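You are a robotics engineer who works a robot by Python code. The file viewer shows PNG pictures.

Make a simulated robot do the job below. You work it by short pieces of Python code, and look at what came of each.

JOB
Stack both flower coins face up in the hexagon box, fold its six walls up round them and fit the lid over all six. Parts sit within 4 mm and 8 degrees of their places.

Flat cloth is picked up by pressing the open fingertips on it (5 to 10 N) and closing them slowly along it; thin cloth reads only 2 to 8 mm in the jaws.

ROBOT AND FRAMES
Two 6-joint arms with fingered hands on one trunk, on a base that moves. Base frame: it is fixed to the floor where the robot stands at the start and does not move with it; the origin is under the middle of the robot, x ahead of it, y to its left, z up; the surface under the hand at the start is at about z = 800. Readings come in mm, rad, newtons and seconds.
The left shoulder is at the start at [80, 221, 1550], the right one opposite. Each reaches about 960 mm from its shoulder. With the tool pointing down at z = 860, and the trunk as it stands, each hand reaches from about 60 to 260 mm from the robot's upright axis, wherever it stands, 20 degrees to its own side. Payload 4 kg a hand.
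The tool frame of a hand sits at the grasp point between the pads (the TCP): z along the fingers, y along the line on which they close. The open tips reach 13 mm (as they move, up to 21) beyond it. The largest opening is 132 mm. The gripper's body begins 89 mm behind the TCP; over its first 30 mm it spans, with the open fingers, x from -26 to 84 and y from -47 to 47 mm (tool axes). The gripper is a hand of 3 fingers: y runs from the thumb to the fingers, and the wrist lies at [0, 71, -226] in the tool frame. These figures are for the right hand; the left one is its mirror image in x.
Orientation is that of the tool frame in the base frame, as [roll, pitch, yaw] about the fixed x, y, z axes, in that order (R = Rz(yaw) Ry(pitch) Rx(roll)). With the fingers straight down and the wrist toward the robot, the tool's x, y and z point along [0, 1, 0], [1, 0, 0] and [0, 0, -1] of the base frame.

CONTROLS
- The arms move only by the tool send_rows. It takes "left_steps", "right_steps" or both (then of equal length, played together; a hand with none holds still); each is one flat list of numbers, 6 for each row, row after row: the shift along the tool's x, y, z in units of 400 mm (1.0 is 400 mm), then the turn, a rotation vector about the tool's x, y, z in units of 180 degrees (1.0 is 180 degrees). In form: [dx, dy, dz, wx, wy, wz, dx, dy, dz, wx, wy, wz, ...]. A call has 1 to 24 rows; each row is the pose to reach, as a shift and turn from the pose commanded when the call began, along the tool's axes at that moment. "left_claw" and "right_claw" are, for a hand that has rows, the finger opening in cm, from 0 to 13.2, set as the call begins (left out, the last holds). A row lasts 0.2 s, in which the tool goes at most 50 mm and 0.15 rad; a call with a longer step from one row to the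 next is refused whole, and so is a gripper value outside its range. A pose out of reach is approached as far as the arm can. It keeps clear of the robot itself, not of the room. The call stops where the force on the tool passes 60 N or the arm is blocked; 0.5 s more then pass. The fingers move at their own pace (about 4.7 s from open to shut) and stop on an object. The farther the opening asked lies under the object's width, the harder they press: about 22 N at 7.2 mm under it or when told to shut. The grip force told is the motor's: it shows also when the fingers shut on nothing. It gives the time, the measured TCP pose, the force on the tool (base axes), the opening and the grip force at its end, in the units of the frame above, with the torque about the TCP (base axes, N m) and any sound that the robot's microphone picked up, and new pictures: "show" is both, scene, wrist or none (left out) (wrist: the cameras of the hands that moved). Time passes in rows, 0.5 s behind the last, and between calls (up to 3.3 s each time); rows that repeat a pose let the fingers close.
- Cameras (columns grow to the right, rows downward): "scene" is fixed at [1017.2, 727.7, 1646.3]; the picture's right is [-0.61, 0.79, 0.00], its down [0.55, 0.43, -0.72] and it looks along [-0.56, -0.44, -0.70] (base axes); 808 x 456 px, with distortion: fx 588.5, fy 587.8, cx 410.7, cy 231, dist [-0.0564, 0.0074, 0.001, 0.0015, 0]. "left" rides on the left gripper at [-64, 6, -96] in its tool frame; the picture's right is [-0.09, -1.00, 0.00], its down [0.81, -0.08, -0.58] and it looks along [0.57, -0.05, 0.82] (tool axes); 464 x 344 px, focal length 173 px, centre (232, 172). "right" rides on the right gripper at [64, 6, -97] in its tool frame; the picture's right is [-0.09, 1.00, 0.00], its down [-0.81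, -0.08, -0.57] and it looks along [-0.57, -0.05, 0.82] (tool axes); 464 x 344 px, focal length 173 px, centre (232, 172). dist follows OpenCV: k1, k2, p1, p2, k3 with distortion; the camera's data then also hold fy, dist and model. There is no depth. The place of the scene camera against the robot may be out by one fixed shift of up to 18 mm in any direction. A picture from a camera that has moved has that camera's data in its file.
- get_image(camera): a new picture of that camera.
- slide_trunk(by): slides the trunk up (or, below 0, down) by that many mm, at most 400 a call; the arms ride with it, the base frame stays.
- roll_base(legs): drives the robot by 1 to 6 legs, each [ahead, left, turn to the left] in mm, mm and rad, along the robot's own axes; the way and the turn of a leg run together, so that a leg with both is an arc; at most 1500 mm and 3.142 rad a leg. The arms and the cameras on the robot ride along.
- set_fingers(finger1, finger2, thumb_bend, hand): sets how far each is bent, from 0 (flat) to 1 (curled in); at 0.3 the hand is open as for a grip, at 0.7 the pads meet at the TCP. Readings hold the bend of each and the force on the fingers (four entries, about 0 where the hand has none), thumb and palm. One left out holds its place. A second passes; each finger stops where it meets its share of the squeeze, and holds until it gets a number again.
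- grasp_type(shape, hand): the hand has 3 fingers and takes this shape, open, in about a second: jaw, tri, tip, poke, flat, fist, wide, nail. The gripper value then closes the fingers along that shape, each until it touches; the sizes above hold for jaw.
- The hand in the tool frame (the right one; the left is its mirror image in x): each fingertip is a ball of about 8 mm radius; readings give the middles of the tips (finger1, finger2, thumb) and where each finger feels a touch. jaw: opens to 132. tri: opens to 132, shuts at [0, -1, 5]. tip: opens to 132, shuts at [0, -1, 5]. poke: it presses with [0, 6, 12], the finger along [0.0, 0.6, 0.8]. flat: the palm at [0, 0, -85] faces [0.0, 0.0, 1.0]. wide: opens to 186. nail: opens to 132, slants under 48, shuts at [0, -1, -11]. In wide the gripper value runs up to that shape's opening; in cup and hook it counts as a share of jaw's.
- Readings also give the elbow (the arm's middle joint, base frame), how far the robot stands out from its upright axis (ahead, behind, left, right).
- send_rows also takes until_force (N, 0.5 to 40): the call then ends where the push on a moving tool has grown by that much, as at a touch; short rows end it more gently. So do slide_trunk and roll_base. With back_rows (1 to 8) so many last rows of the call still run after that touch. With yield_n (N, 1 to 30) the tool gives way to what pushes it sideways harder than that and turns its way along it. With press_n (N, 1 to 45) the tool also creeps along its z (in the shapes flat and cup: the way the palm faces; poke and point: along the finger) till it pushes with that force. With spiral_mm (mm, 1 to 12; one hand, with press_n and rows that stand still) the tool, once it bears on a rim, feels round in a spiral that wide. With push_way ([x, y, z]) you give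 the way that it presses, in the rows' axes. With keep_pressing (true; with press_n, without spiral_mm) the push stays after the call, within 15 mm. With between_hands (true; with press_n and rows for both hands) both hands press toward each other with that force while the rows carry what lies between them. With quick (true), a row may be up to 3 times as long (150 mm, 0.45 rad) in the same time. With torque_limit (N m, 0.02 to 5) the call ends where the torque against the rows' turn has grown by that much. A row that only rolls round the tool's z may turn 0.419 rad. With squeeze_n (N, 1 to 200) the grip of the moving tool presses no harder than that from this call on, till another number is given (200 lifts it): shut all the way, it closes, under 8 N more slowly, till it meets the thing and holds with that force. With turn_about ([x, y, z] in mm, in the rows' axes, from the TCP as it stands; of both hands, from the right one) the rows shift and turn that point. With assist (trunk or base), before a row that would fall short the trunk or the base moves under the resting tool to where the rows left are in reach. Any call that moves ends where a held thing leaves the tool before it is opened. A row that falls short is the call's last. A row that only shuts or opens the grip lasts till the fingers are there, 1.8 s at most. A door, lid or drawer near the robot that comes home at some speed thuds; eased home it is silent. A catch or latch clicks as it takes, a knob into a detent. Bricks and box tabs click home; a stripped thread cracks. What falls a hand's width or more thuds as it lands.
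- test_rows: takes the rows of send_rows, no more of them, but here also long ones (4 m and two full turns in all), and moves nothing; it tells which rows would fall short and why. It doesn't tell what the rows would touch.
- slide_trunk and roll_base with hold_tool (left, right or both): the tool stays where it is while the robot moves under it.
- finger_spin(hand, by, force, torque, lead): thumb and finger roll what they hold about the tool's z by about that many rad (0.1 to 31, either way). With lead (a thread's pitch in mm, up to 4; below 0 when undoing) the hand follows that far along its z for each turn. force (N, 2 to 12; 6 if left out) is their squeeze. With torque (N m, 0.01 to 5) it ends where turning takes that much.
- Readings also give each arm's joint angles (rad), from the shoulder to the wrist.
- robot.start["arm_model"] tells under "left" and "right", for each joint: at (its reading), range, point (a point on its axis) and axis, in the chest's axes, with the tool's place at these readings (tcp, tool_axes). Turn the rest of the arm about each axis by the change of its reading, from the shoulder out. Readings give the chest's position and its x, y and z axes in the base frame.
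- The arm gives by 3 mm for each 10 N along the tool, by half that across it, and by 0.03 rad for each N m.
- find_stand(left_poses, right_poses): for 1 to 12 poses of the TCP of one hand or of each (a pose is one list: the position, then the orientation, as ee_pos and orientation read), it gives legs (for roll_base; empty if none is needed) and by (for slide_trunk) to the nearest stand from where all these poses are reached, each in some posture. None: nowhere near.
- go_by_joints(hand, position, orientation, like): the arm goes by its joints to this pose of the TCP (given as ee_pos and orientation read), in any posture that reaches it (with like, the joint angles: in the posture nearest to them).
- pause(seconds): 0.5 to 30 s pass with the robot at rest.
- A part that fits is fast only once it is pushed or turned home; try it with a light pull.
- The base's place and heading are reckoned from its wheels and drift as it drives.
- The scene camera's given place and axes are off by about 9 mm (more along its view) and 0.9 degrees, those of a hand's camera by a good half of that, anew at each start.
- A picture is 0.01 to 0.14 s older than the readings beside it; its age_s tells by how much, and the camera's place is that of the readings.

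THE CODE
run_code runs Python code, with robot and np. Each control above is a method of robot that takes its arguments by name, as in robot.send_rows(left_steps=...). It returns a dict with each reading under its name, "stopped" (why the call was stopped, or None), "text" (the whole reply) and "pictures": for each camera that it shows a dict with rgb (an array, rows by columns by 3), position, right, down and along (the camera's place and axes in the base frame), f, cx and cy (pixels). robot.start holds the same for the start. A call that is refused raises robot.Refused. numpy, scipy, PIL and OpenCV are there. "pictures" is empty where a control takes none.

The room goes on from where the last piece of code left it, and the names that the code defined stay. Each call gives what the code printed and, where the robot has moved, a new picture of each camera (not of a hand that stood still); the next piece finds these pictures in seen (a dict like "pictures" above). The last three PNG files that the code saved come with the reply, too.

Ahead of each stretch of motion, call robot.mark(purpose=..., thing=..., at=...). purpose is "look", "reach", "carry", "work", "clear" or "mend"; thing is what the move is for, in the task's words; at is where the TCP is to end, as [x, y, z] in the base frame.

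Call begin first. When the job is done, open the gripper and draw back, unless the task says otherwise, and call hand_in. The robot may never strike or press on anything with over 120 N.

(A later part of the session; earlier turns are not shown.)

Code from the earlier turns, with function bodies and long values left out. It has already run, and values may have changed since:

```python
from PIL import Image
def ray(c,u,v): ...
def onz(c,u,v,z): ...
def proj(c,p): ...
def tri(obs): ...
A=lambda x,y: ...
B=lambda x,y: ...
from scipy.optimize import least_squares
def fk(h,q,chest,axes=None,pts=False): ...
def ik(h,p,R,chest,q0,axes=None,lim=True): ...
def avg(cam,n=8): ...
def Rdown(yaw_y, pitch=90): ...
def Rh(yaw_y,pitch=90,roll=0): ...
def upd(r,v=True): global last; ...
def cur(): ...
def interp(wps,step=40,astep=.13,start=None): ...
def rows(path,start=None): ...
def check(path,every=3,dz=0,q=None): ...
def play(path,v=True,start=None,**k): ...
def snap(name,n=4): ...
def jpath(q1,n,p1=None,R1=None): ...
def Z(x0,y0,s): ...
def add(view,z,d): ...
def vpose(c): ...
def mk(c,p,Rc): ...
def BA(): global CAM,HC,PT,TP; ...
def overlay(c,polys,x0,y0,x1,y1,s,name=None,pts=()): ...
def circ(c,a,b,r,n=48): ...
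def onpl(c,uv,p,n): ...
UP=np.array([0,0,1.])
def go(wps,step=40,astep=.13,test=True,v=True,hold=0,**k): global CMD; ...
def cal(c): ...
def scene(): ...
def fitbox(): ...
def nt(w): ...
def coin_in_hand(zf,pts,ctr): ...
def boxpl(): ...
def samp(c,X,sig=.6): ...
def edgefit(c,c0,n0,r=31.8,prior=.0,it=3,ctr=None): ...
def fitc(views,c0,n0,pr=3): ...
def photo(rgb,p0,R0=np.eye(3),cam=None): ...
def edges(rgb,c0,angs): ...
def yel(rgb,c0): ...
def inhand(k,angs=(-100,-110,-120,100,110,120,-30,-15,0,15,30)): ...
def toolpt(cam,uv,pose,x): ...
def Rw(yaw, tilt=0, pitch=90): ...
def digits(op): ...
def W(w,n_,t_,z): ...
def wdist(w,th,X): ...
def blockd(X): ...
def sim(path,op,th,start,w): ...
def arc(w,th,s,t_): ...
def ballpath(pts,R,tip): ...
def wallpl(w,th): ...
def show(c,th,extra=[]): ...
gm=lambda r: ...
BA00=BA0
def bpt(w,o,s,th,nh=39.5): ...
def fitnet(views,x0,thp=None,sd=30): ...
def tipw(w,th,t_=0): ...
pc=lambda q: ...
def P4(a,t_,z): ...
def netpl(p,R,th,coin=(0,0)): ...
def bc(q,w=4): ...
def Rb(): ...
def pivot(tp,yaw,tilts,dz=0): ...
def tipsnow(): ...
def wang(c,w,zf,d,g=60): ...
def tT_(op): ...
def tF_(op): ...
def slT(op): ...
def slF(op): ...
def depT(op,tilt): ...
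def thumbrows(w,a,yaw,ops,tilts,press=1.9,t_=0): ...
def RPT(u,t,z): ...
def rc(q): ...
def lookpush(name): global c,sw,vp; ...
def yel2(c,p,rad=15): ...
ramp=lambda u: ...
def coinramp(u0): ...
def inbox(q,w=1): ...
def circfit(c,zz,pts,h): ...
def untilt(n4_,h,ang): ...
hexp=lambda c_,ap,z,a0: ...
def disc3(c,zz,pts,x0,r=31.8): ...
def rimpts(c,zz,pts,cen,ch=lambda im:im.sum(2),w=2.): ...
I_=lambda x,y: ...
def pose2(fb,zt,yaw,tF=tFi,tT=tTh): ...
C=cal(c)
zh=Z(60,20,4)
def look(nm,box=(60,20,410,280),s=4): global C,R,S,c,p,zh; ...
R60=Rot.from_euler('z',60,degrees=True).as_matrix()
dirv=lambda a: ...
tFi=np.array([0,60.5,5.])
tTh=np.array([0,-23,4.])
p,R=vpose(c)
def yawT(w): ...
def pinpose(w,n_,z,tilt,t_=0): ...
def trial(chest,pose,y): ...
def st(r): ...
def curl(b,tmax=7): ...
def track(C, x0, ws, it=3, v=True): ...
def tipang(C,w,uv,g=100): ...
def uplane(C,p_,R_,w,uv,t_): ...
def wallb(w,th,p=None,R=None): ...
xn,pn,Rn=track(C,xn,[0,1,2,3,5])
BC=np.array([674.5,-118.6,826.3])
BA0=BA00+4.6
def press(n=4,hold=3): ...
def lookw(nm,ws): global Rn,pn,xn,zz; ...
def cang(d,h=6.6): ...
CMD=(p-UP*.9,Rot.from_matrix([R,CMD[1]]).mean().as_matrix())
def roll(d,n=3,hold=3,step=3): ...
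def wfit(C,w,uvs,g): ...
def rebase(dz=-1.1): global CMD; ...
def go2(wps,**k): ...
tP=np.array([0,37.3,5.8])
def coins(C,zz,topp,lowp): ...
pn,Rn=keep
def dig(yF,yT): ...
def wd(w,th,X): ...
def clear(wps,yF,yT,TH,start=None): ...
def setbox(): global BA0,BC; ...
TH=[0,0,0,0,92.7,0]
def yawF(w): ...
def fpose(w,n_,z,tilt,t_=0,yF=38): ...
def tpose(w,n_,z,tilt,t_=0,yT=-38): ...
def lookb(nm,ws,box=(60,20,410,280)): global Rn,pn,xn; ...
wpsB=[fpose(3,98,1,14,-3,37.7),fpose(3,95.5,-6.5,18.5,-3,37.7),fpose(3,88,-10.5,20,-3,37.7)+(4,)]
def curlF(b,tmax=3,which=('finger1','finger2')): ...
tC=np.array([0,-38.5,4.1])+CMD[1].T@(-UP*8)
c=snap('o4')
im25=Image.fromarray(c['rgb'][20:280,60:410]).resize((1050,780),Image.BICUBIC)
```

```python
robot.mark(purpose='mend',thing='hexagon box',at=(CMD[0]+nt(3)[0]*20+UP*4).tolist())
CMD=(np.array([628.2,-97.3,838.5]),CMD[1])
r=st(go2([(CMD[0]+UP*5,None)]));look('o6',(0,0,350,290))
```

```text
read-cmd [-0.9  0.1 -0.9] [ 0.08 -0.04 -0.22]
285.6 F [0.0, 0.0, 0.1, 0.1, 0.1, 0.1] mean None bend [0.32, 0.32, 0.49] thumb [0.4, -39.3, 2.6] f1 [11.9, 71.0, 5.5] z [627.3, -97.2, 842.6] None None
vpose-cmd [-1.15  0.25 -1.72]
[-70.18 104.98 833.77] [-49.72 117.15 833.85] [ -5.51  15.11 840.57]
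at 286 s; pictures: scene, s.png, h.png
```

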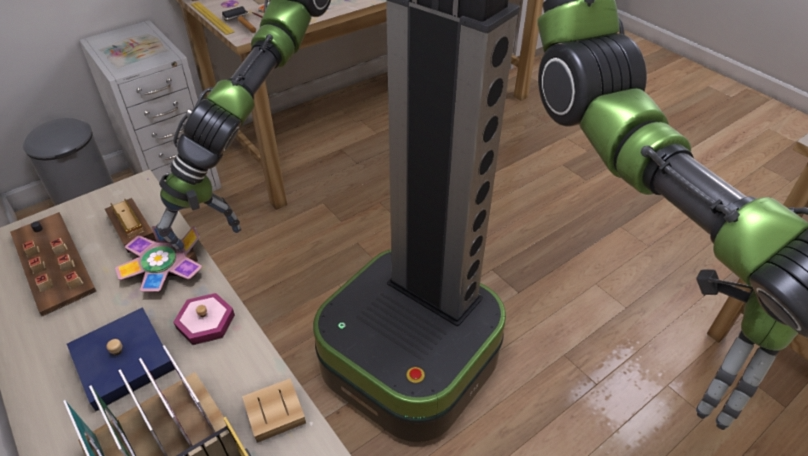

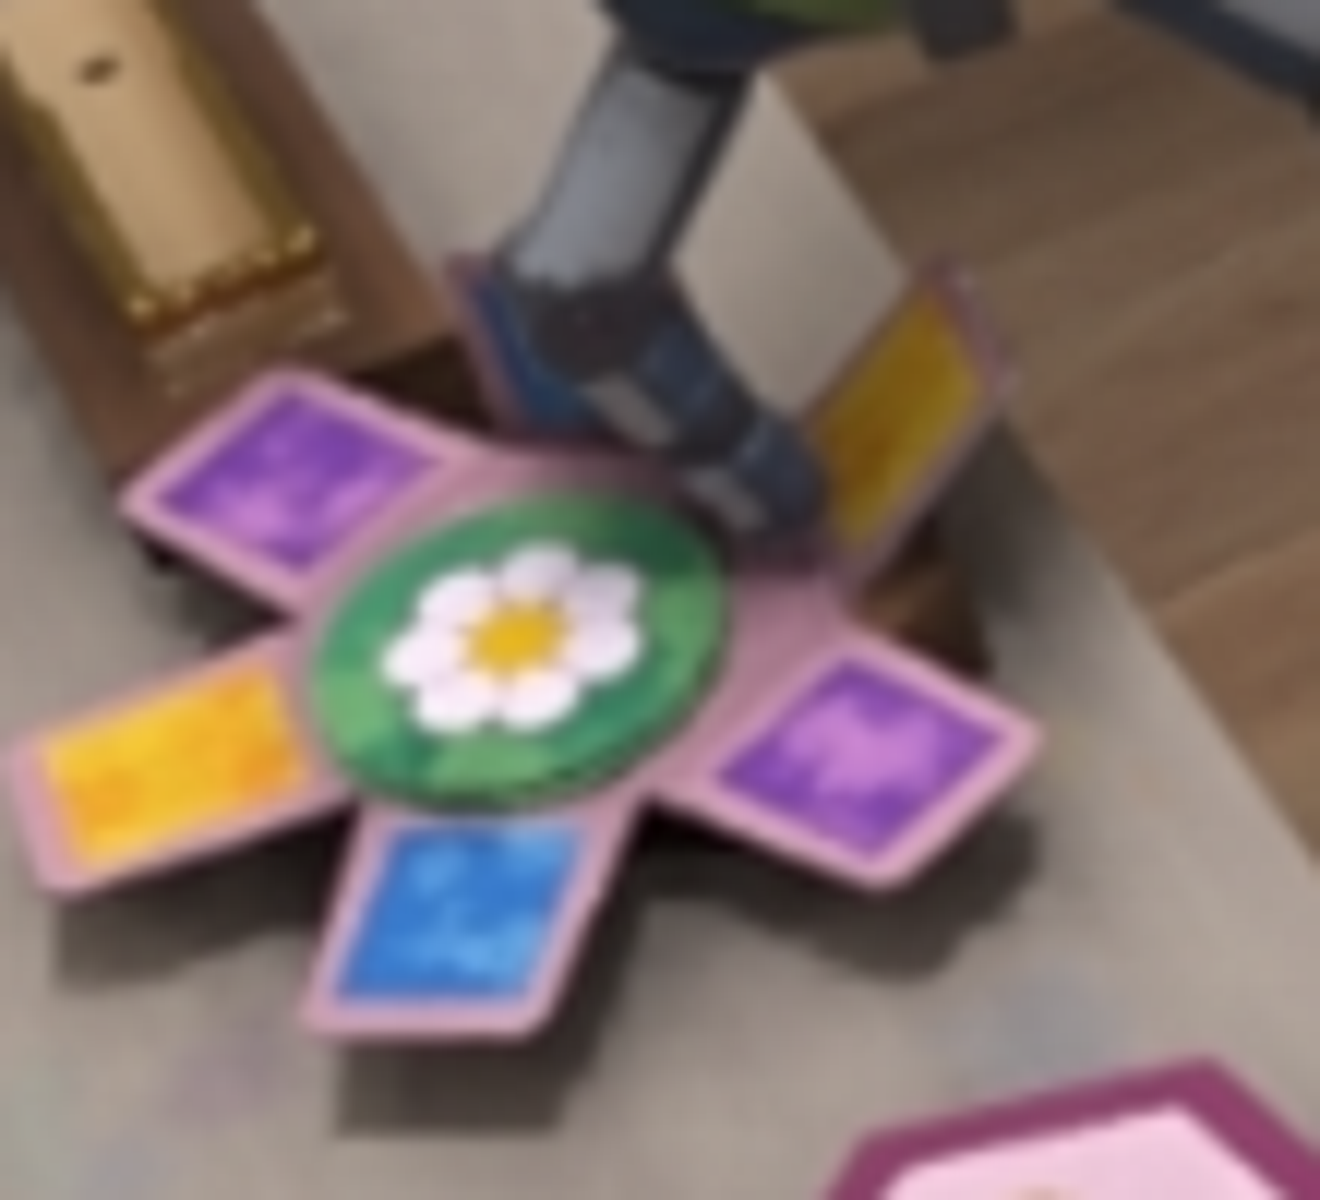

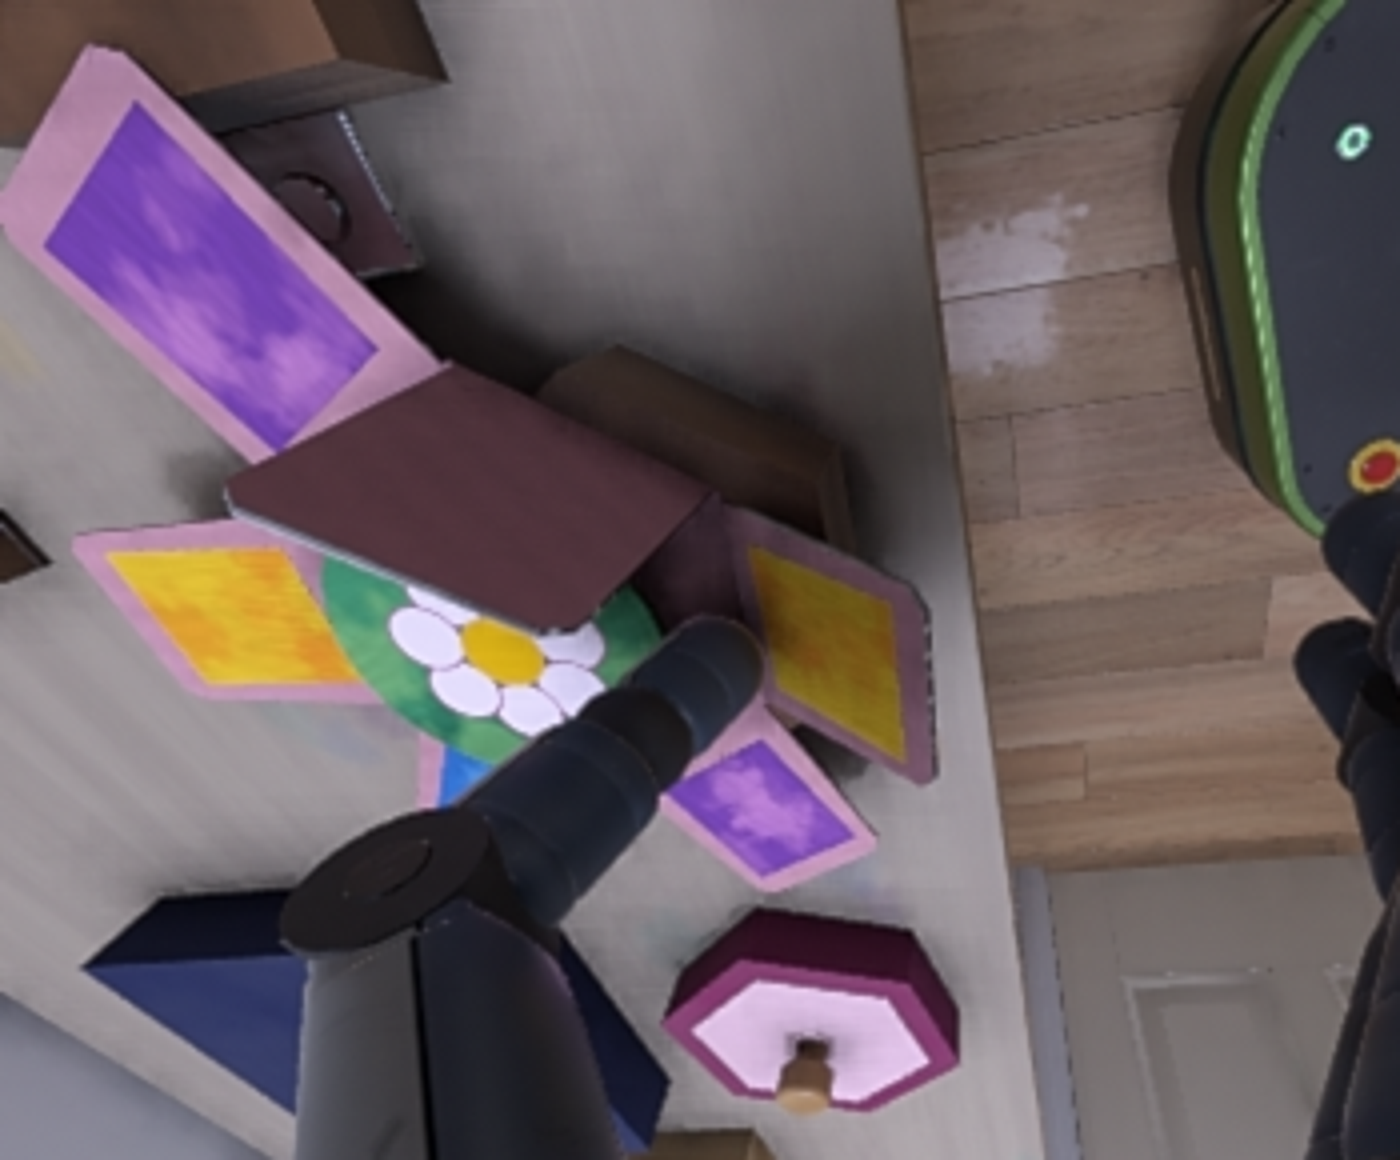

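```python
dH={(5,1,-1):(136,98),(5,1,1):(42,244),(5,0,-1):(380,349),(0,1,-1):(103,550),(0,0,-1):(277,547),(0,1,1):(213,686),(2,0,1):(762,738),(2,1,1):(856,836),(2,1,-1):(768,879),(3,0,1):(747,544),(3,1,1):(892,604),(3,1,-1):(907,763),(3,0,-1):(778,688),'c':(503,651)}
x0=xn.copy();x0[:3]=[700,-122,826];x0[9]=45
xn,pn,Rn=fitnet([(C,zh,dH)],x0,sd=np.array([.5,.5,.5,30,.5,.5]));print(tipang(C,4,zh(390,577),92))
def plfit(C,zh,obs,x0):
    f=lambda x:np.concatenate([proj(C,hexp(x,36.7,pn[2]-(1.5 if top else 25.7),x[2])[k])[0]-zh(*uv) for k,top,uv in obs])
    s=least_squares(f,x0);print(s.x,s.fun.round(1));return s.x
xp=plfit(C,zh,[(4,0,(618,346)),(3,0,(843,447)),(3,1,(820,486)),(4,1,(556,376))],[680,-121,BA00])
Cg=dict(C);Cg['rgb']=(255*(C['rgb']/255.)**.55).astype(np.uint8)
overlay(Cg,[hexp(xp,36.7,pn[2]-1.5,xp[2]),hexp(xp,36.7,pn[2]-25.7,xp[2])],110,70,250,210,8,'h.png')
print('plinth in box',inbox(np.r_[xp[:2],826],3),'thumb',inbox(p+R@c['tips'][2],3),'coin',R60[:2,:2].T@xn[12:])
```

```text
centre [ 697.53 -126.02  826.96] shift [  8.32 -12.66   0.46] tilt 0.3 toward -116.0 rot [ 0.29 -0.14 -0.63] walls [-0.03  0.   -0.02 40.55 92.7  -0.17] coin [7.91 4.7 ] rms 0.42
92.6
[ 679.68 -118.26  -17.56] [ 1.1  0.5 -1.6 -0.8 -1.1 -0.2  1.4 -0.1]
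plinth in box [19.44 -0.84 -0.96] thumb [36.84 -3.57 13.6 ] coin [ 8.03 -4.5 ]
at 286 s; pictures: h.png
```

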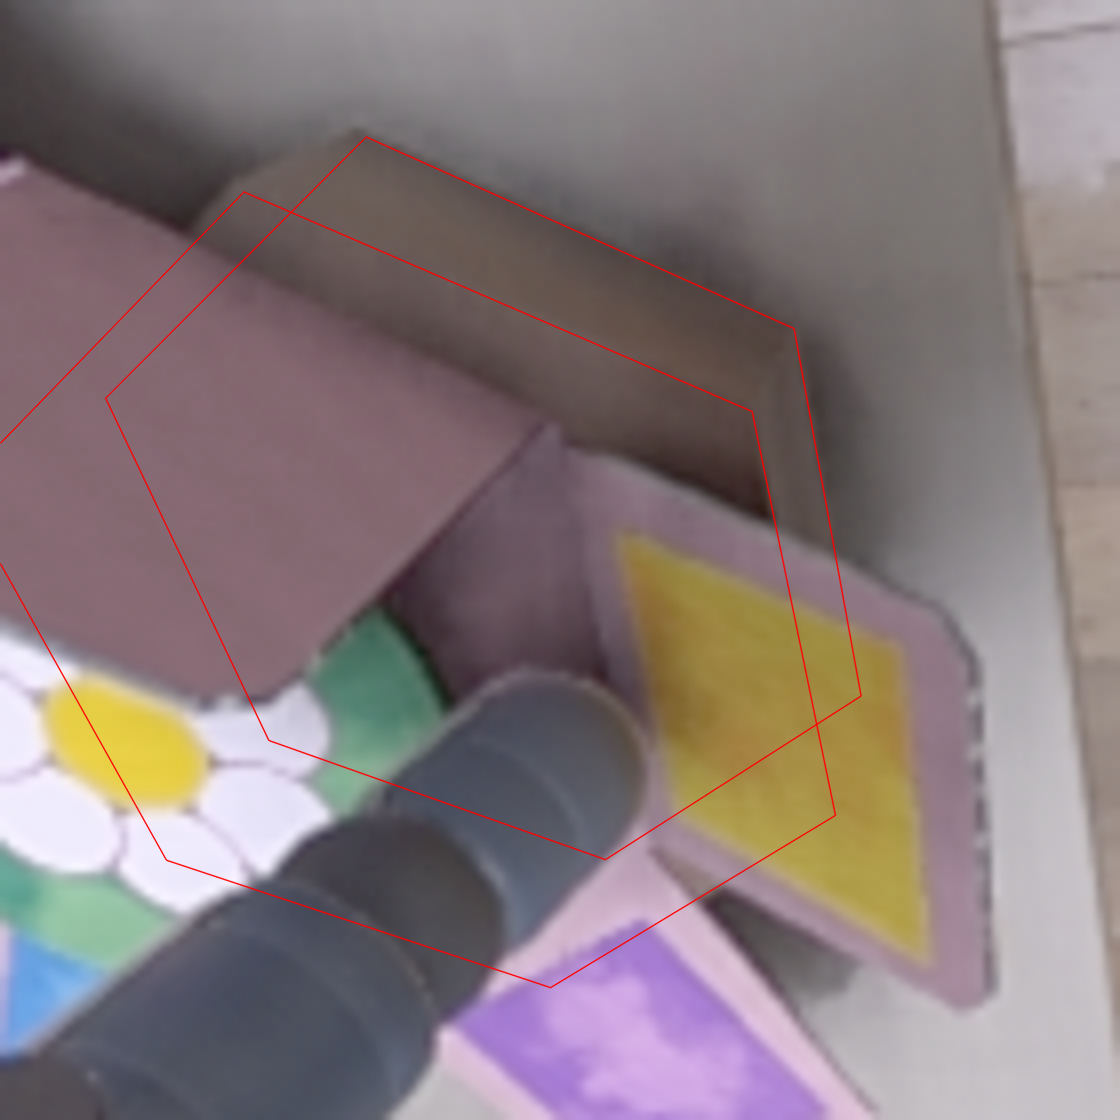

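```python
setbox();BC[2]=pn[2];rebase(.4);TH[3]=40.5
n3,t3=nt(3);P0=CMD[0].copy()
BC=BC+n3*19.4-t3*.8;xn[:2]=BC[:2]
wps=[(P0-UP*1+n3*3,None),(P0-UP*1+n3*22-t3*.8,None,3),(P0+UP*6+n3*17,None),tpose(3,-3,18.5,0,-4,-39)+(12,)]
r=go2(wps);lookb('o7',[0,1,2,3,5],(0,0,350,290))
for tp in c['tips']: print(inbox(p+R@tp,3))
```

```text
read-cmd [ 0.97 -0.81 -0.76] [0.11 0.12 0.18]
vpose-cmd [ 1.44 -0.72 -0.16]
[-59.84  87.13 844.11] [-39.47  99.43 844.22] [  4.72  -1.08 845.49] box [ 683.36 -121.58  826.49] rot [ 0.08 -0.52 -2.9 ] n 153 mad 0.18
[109.47  10.8   18.54]
[110.88 -12.96  18.55]
[ 1.34 -5.31 18.99]
at 289 s; pictures: scene, right, s.png, h.png
```

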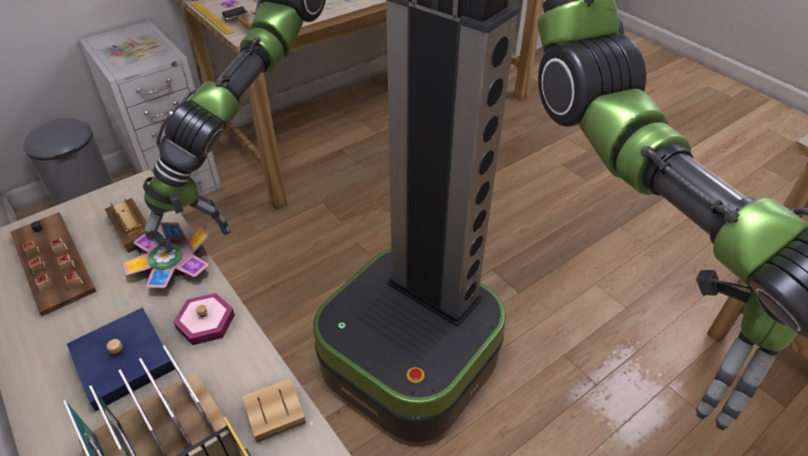

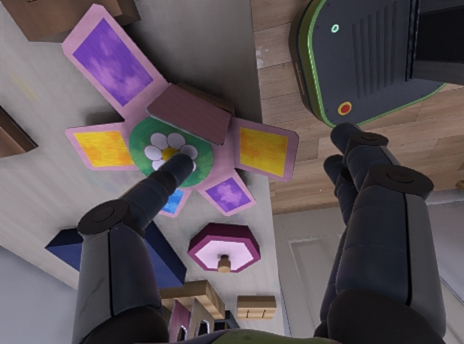

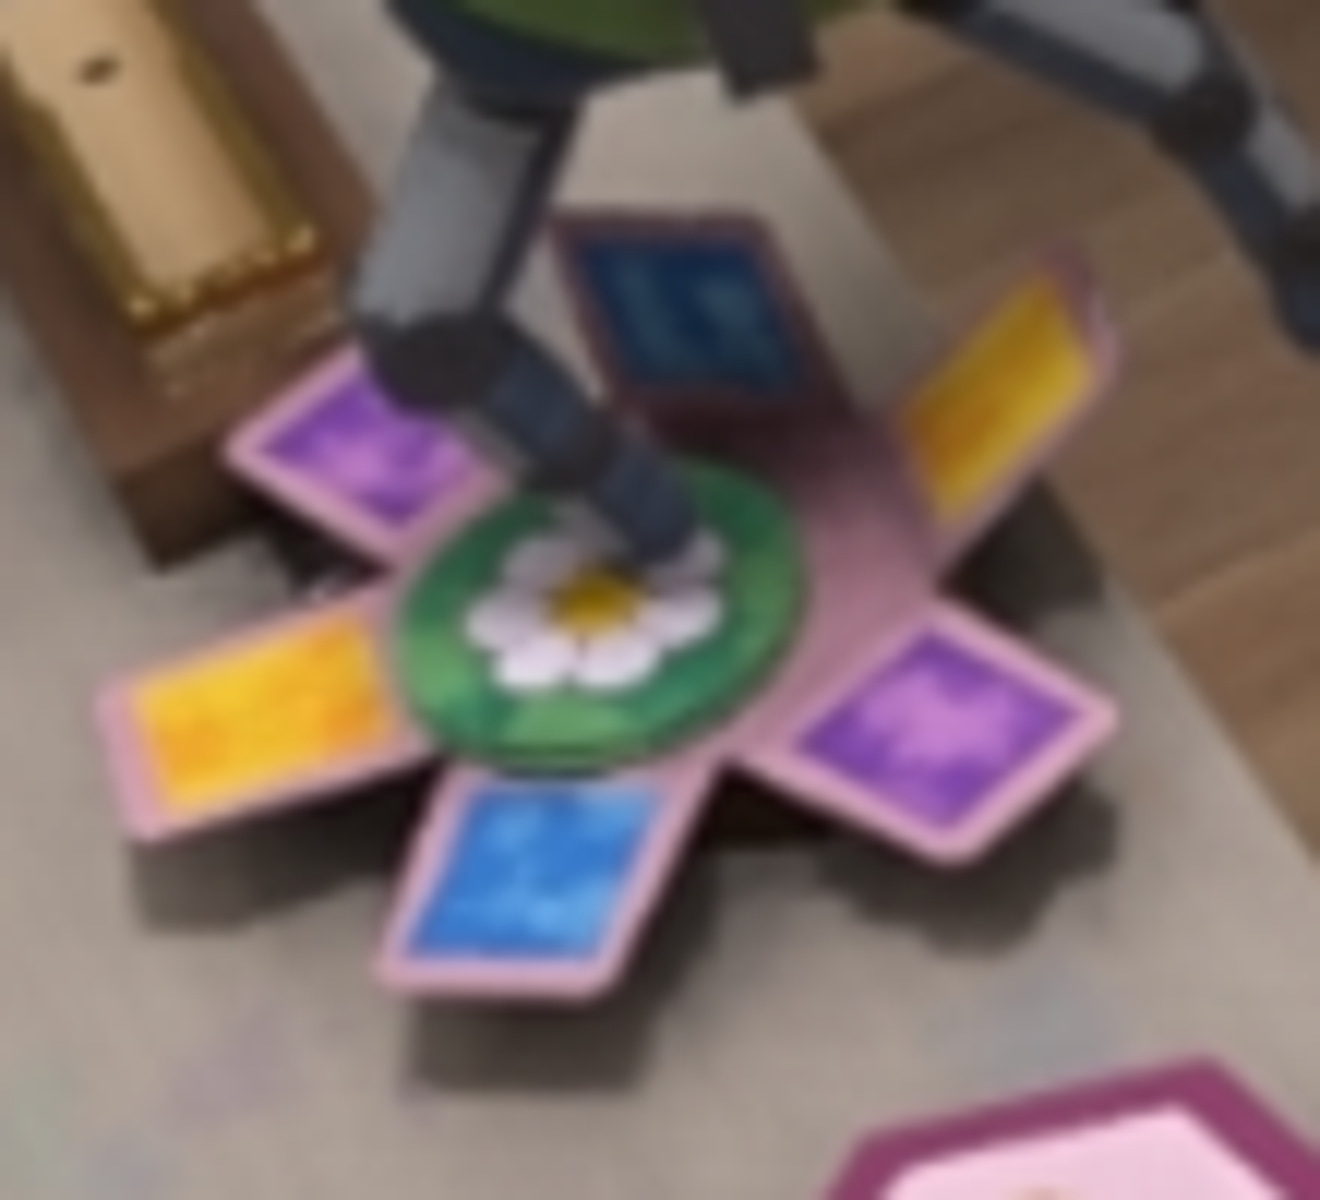

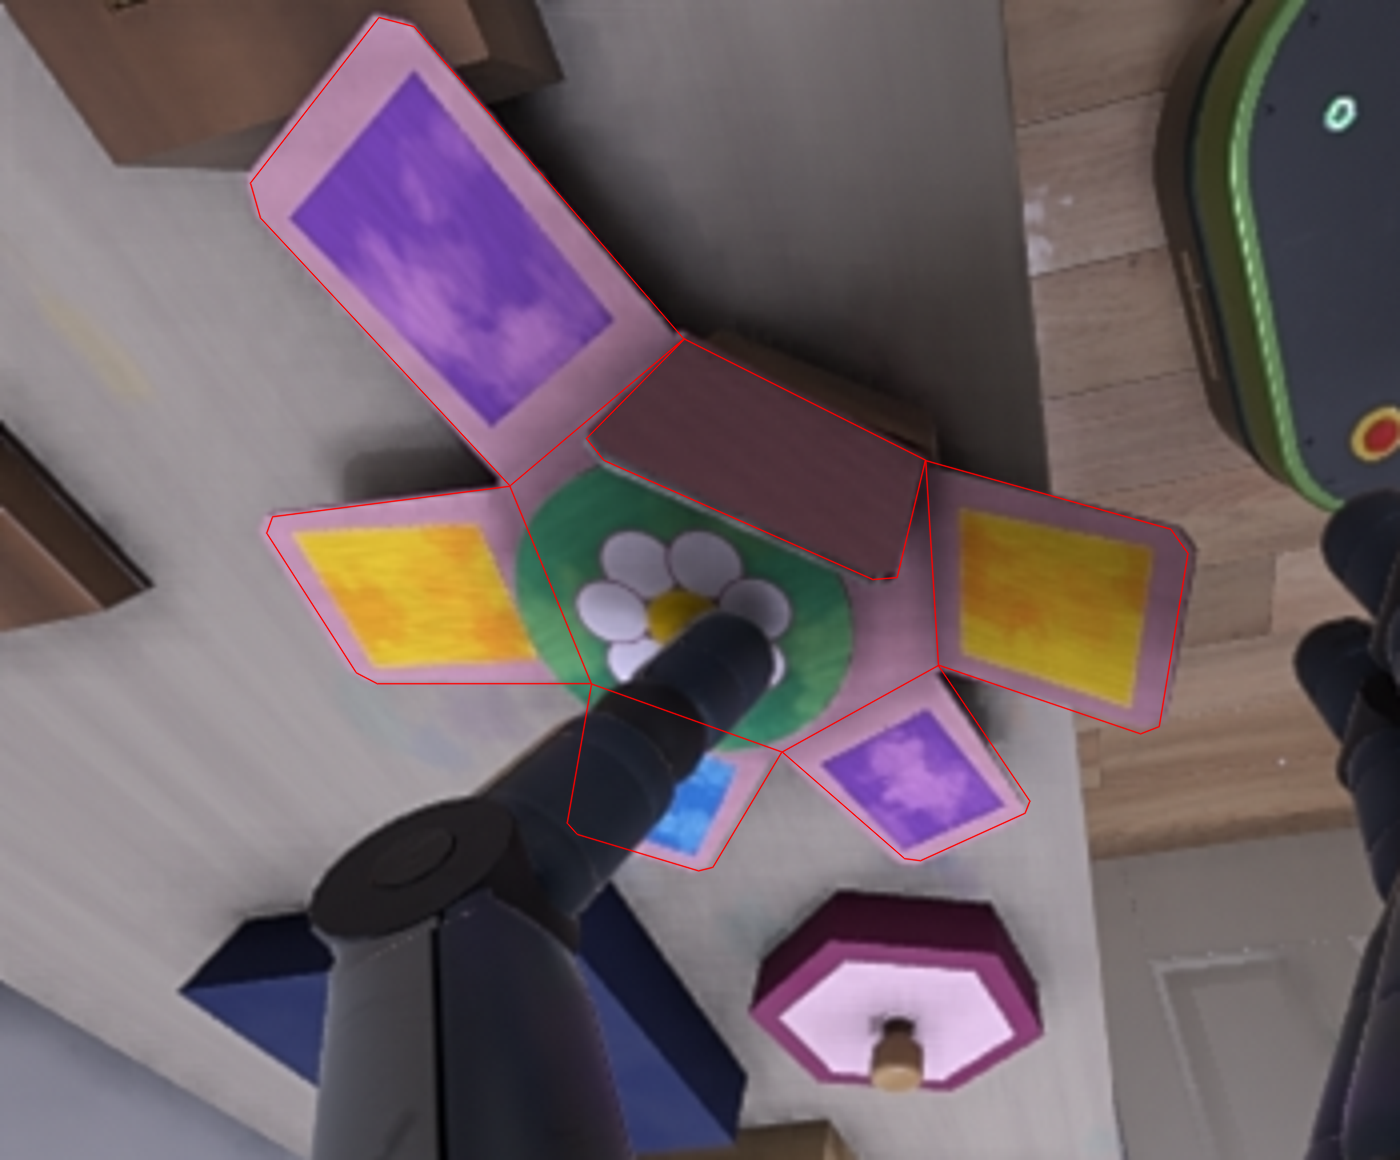

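```python
setbox();BC[2]=pn[2];rebase(0)
robot.mark(purpose='work',thing='wall of the hexagon box',at=tpose(3,-8,14,-4,-5,-39)[0].tolist())
r=go2([tpose(3,-8,17,-4,-5,-39)]);r=press(8,4)
r=curlF(.70,1);lookb('o8',[0,1,2,5],(0,0,350,290))
for tp in c['tips']: print(inbox(p+R@tp,3))
```

```text
read-cmd [-0.   -0.01 -2.4 ] [ 0.15 -0.08  0.27]
  read-cmd [ 0.7  -0.11 -4.1 ] [-0.09 -0.66  0.21]
291.7 F [0.0, 0.0, 0.0, 0.1, 5.7, 0.1] mean [-1.93, -0.1, 7.62] bend [0.32, 0.32, 0.48] thumb [0.3, -42.1, 2.8] f1 [11.9, 71.0, 5.5] z [657.9, -105.0, 846.2] 8 None
293.2 F [0.6, 0.4, 0.0, 0.0, 4.4, 0.0] mean [0.21, -0.26, 5.59] bend [0.65, 0.65, 0.48] thumb [0.5, -38.5, 2.3] f1 [11.9, 15.4, 6.3] z [657.3, -103.7, 846.2] None None
293.7 F [0.8, 0.0, 0.1, 0.1, 9.2, 0.0] mean [-1.76, 0.38, 6.94] bend [0.74, 0.74, 0.43] thumb [0.5, -46.5, 5.9] f1 [11.6, 0.6, 3.1] z [659.3, -105.1, 849.4] None None
294.3 F [0.0, 0.5, 0.1, 0.1, 8.6, 0.0] mean [2.16, -1.43, 9.23] bend [0.66, 0.69, 0.58] thumb [0.6, -32.8, 5.6] f1 [11.6, 13.2, 7.1] z [661.1, -104.7, 848.1] None None
vpose-cmd [ 3.62  0.07 -1.66]
[-24.86  32.79 842.2 ] [ -3.07  41.86 843.26] [  7.84  -1.4  841.28] box [ 685.52 -122.33  826.33] rot [ 0.08  0.43 -3.49] n 117 mad 0.09
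[43.17  5.76 15.54]
[ 40.37 -17.67  16.66]
[-2.68 -5.92 14.99]
at 295 s; pictures: scene, right, s.png, h.png
```

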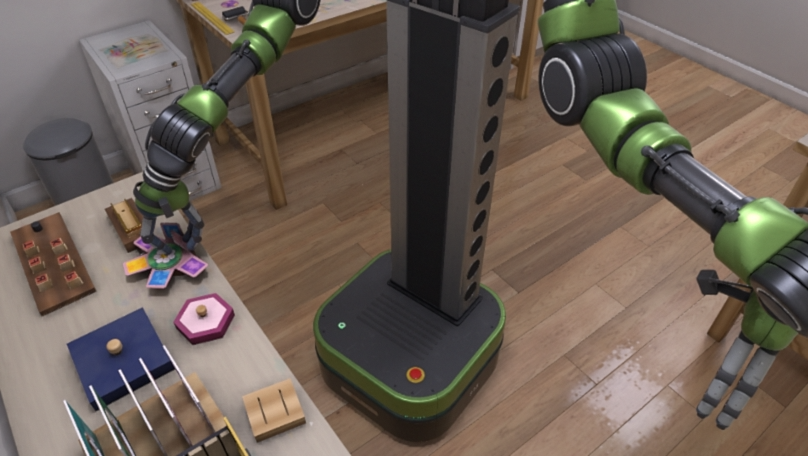

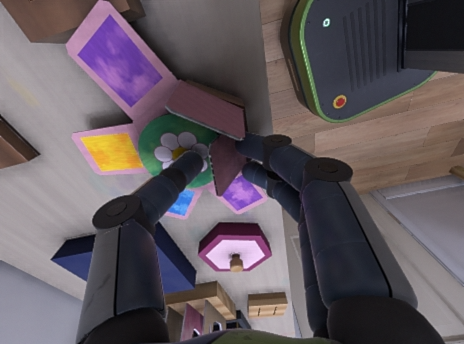

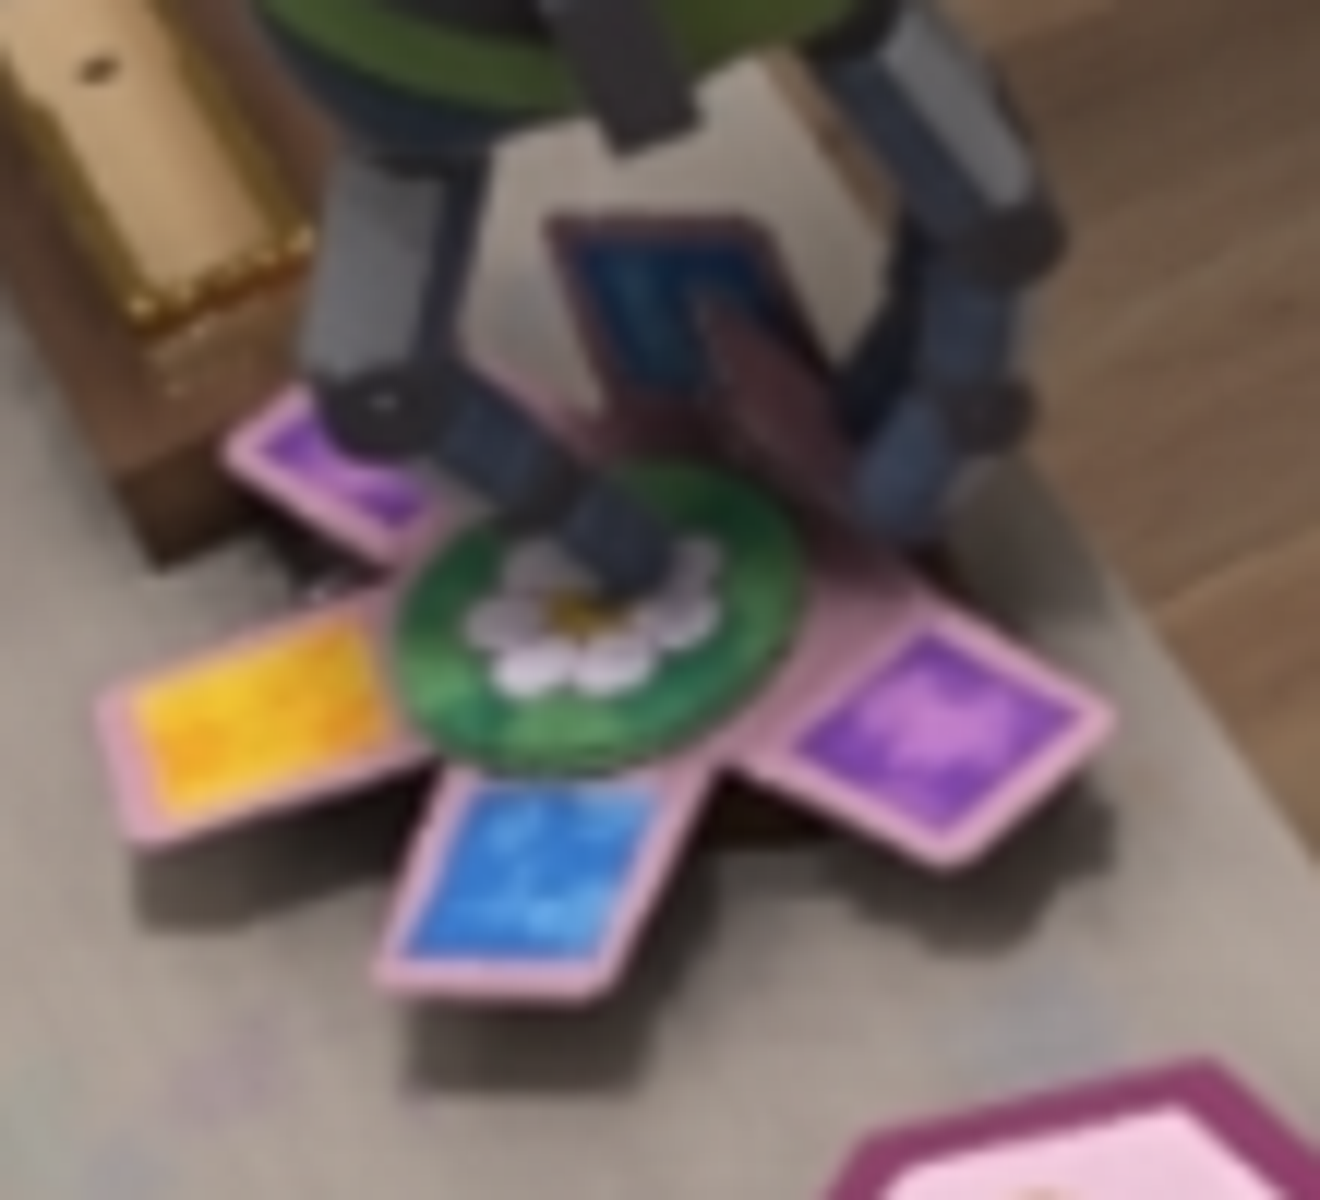

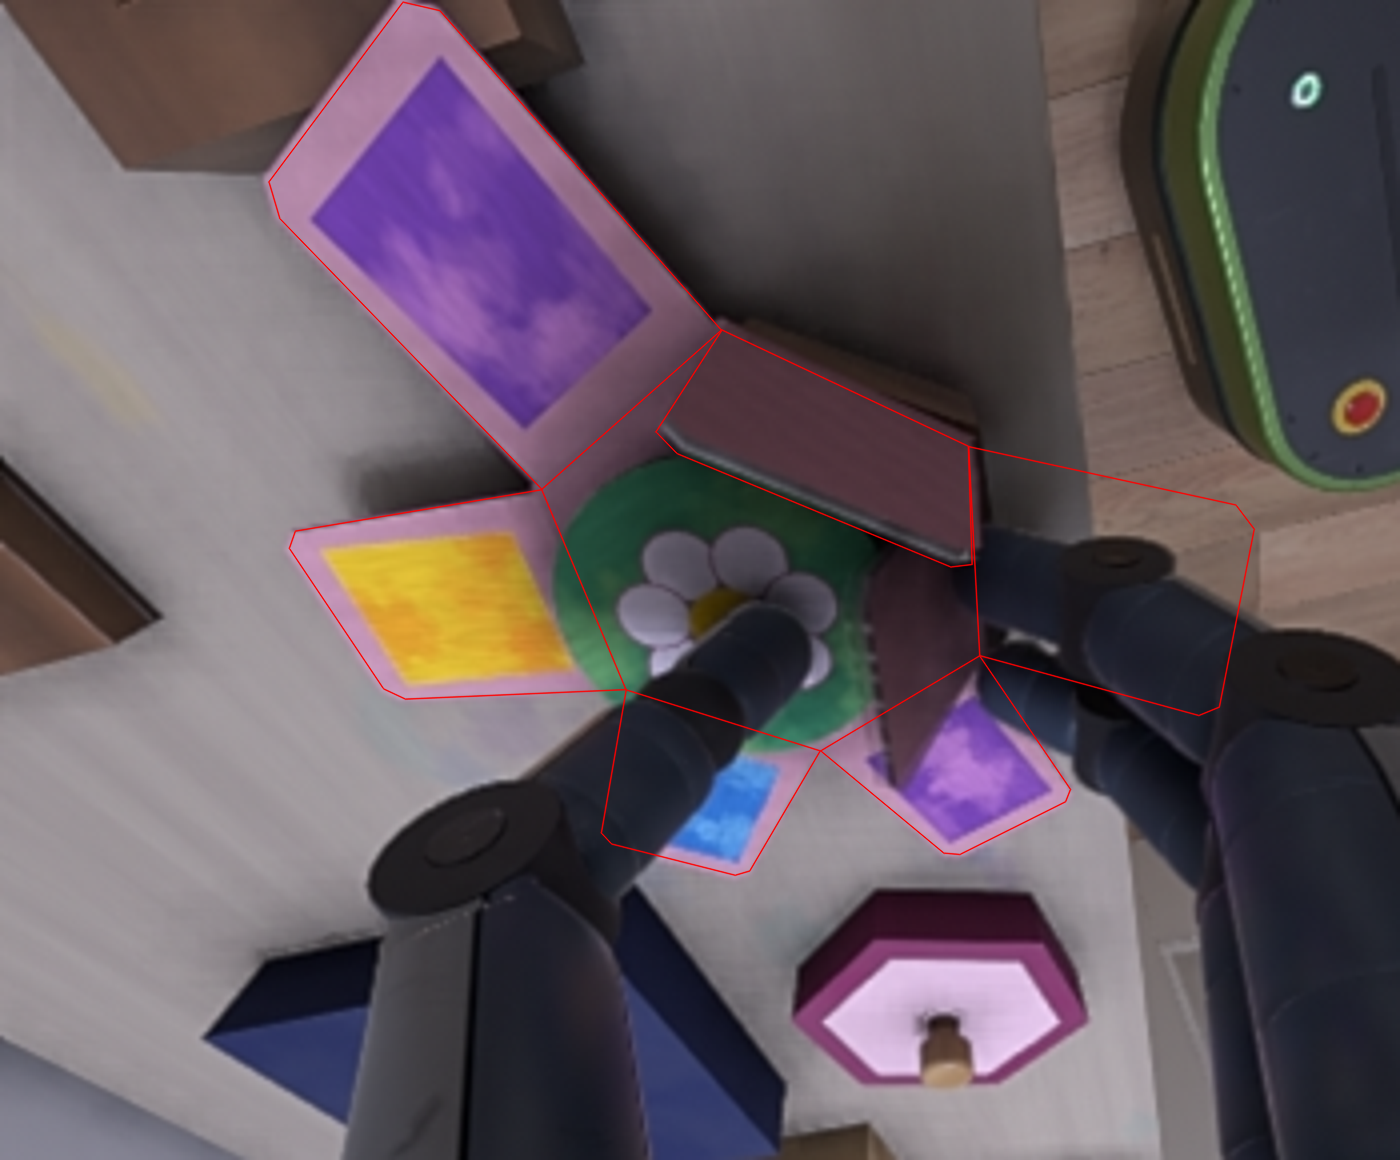

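```python
r=st(upd(robot.set_fingers(finger1=.40,finger2=.40,hand='right'),False))
CMD=(np.array([659,-104.7,844.5]),CMD[1])
r=st(go([(CMD[0]+UP*9,None)],v=False));print(r['stopped'])
lookb('o9',[0,1,2,5],(0,0,350,290))
for tp in c['tips']: print(inbox(p+R@tp,3))
```

```text
299.5 F [0.0, 0.1, 0.0, 0.1, 3.3, 0.1] mean [0.28, 0.01, 4.01] bend [0.41, 0.41, 0.59] thumb [0.0, -30.1, 5.5] f1 [12.5, 55.4, 6.1] z [658.0, -104.4, 847.8] None None
  read-cmd [-1.3 -1.2 -0.4] [ 0.13 -0.13  0.16]
300.4 F [0.1, 0.0, 0.0, 0.1, 0.0, 0.1] mean None bend [0.4, 0.4, 0.6] thumb [0.0, -30.1, 5.5] f1 [12.5, 57.0, 5.0] z [657.7, -105.9, 853.1] None None
None
vpose-cmd [-2.55 -0.35 -0.31]
[-51.22  72.53 852.1 ] [-30.25  85.4  852.2 ] [  3.23   3.71 845.64] box [ 682.08 -121.11  826.34] rot [ 0.04  0.41 -2.65] n 126 mad 0.09
[87.27  7.68 25.15]
[ 87.83 -16.92  25.29]
[ 0.35 -4.69 19.31]
at 300 s; pictures: scene, right, s.png, h.png
```

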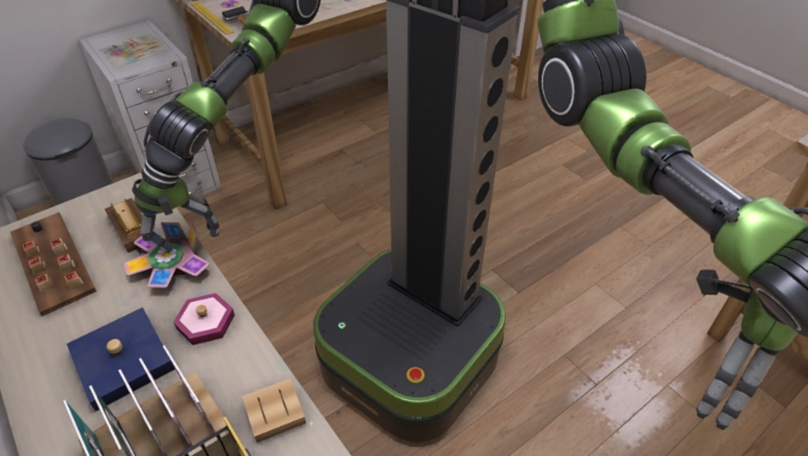

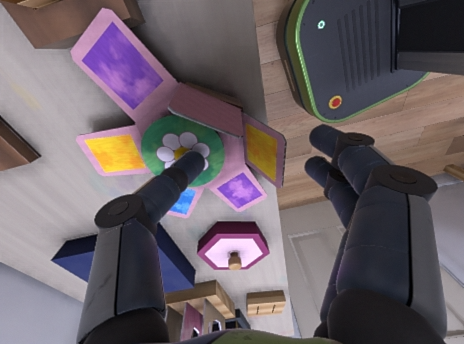

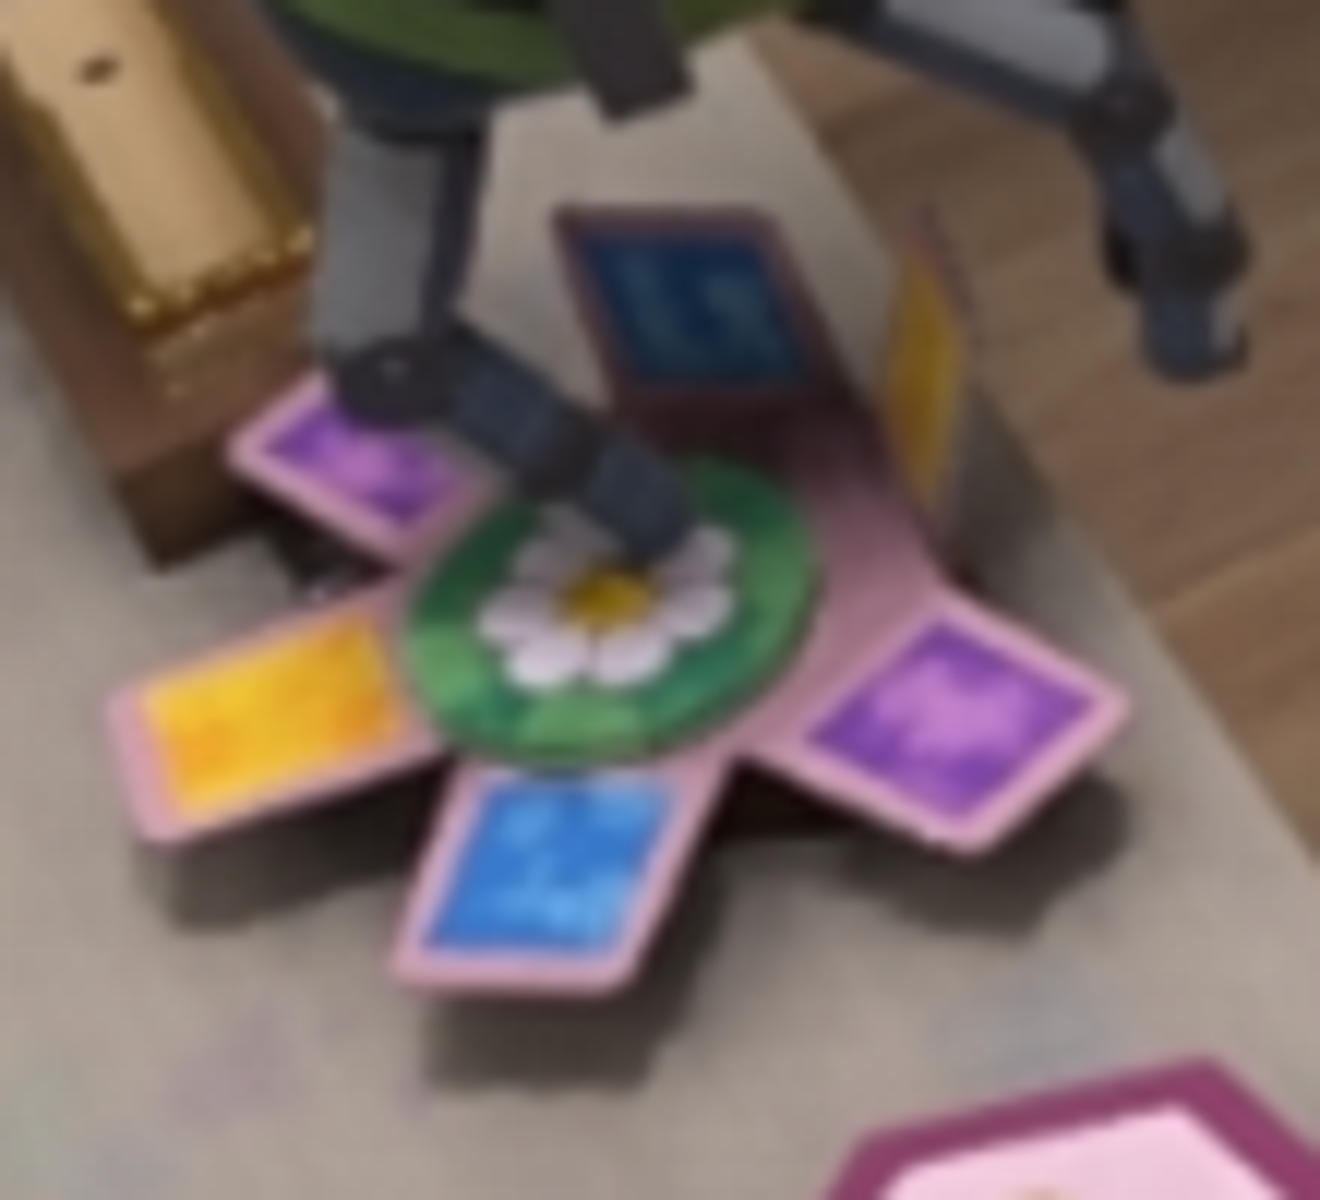

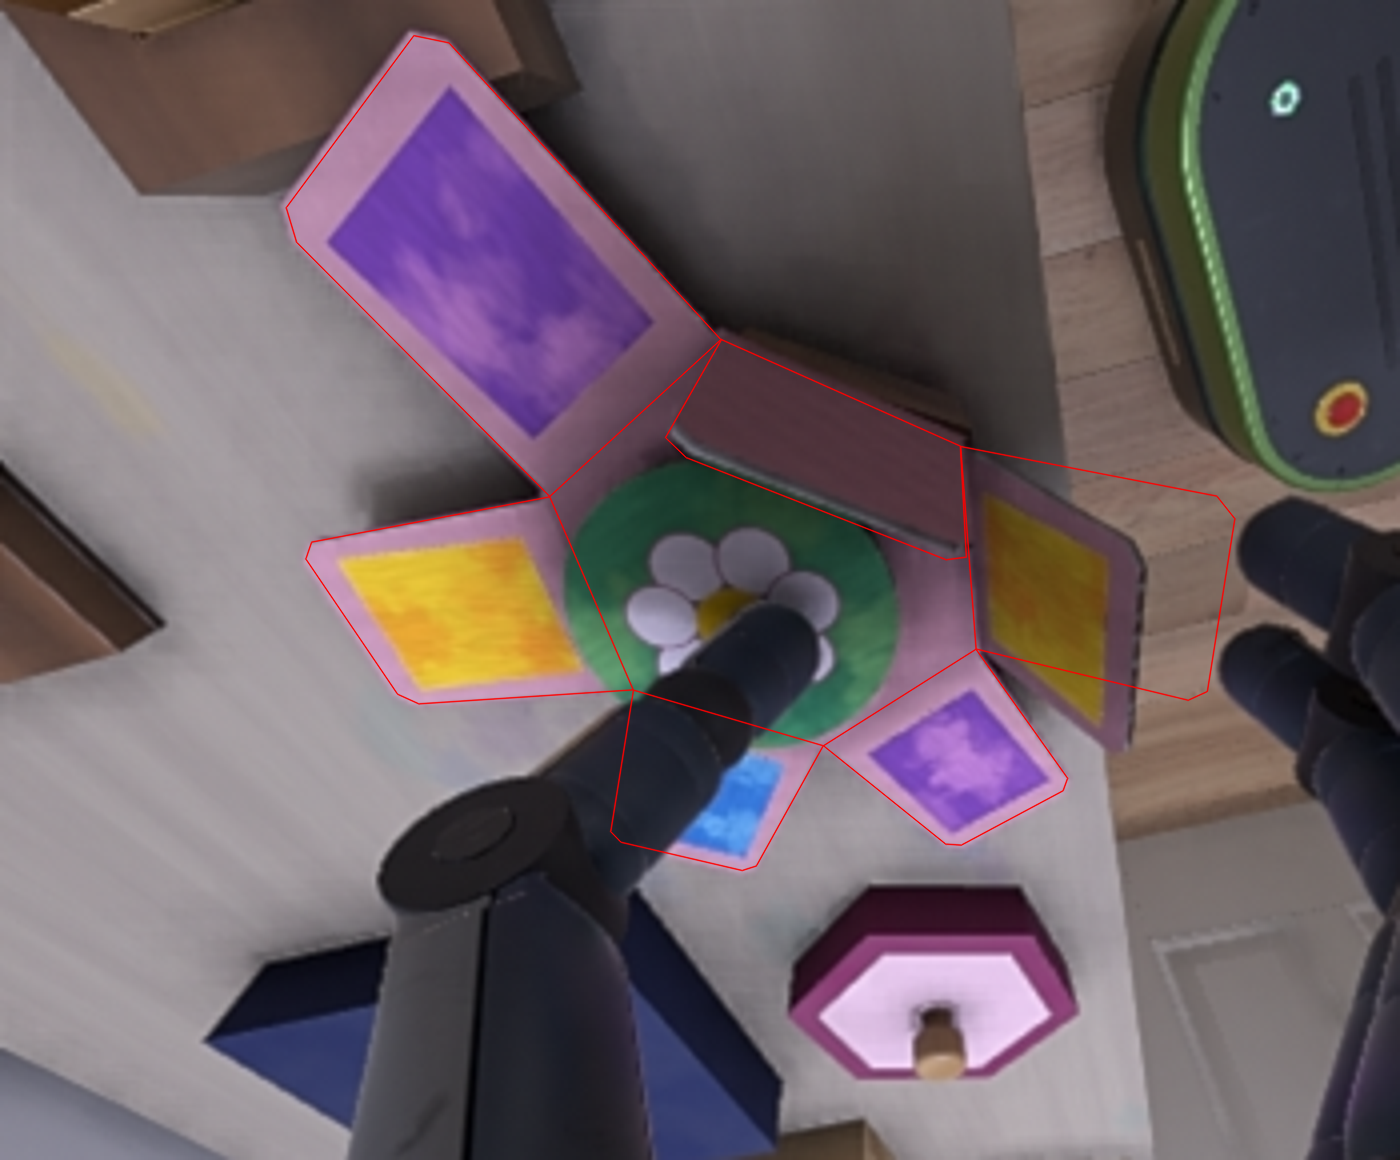

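```python
print(tP,tC,tFi,tTh,TH,xn,BC,BA0,BA00,CMD)
look('p0',(0,0,464,344),3)
```

```text
[ 0.  37.3  5.8] [ -0.   -35.76  11.62] [ 0.  60.5  5. ] [  0. -23.   4.] [0, 0, 0, 40.5, 92.7, 0] [ 682.08 -121.11  826.34    0.      0.01   -0.05   -0.03    0.     -0.02   40.55   92.7    -0.17    7.91    4.7 ] [ 683.36 -121.58  826.49] -23.259724921615202 -20.355876035544046 (array([ 659. , -104.7,  853.5]), array([[-0.39, -0.92, -0.06],
       [-0.92,  0.39,  0.03],
       [ 0.  ,  0.07, -1.  ]]))
vpose-cmd [-2.55 -0.35 -0.31]
[-51.22  72.53 852.1 ] [-30.25  85.4  852.2 ] [  3.23   3.71 845.64]
at 300 s; pictures: s.png, h.png
```

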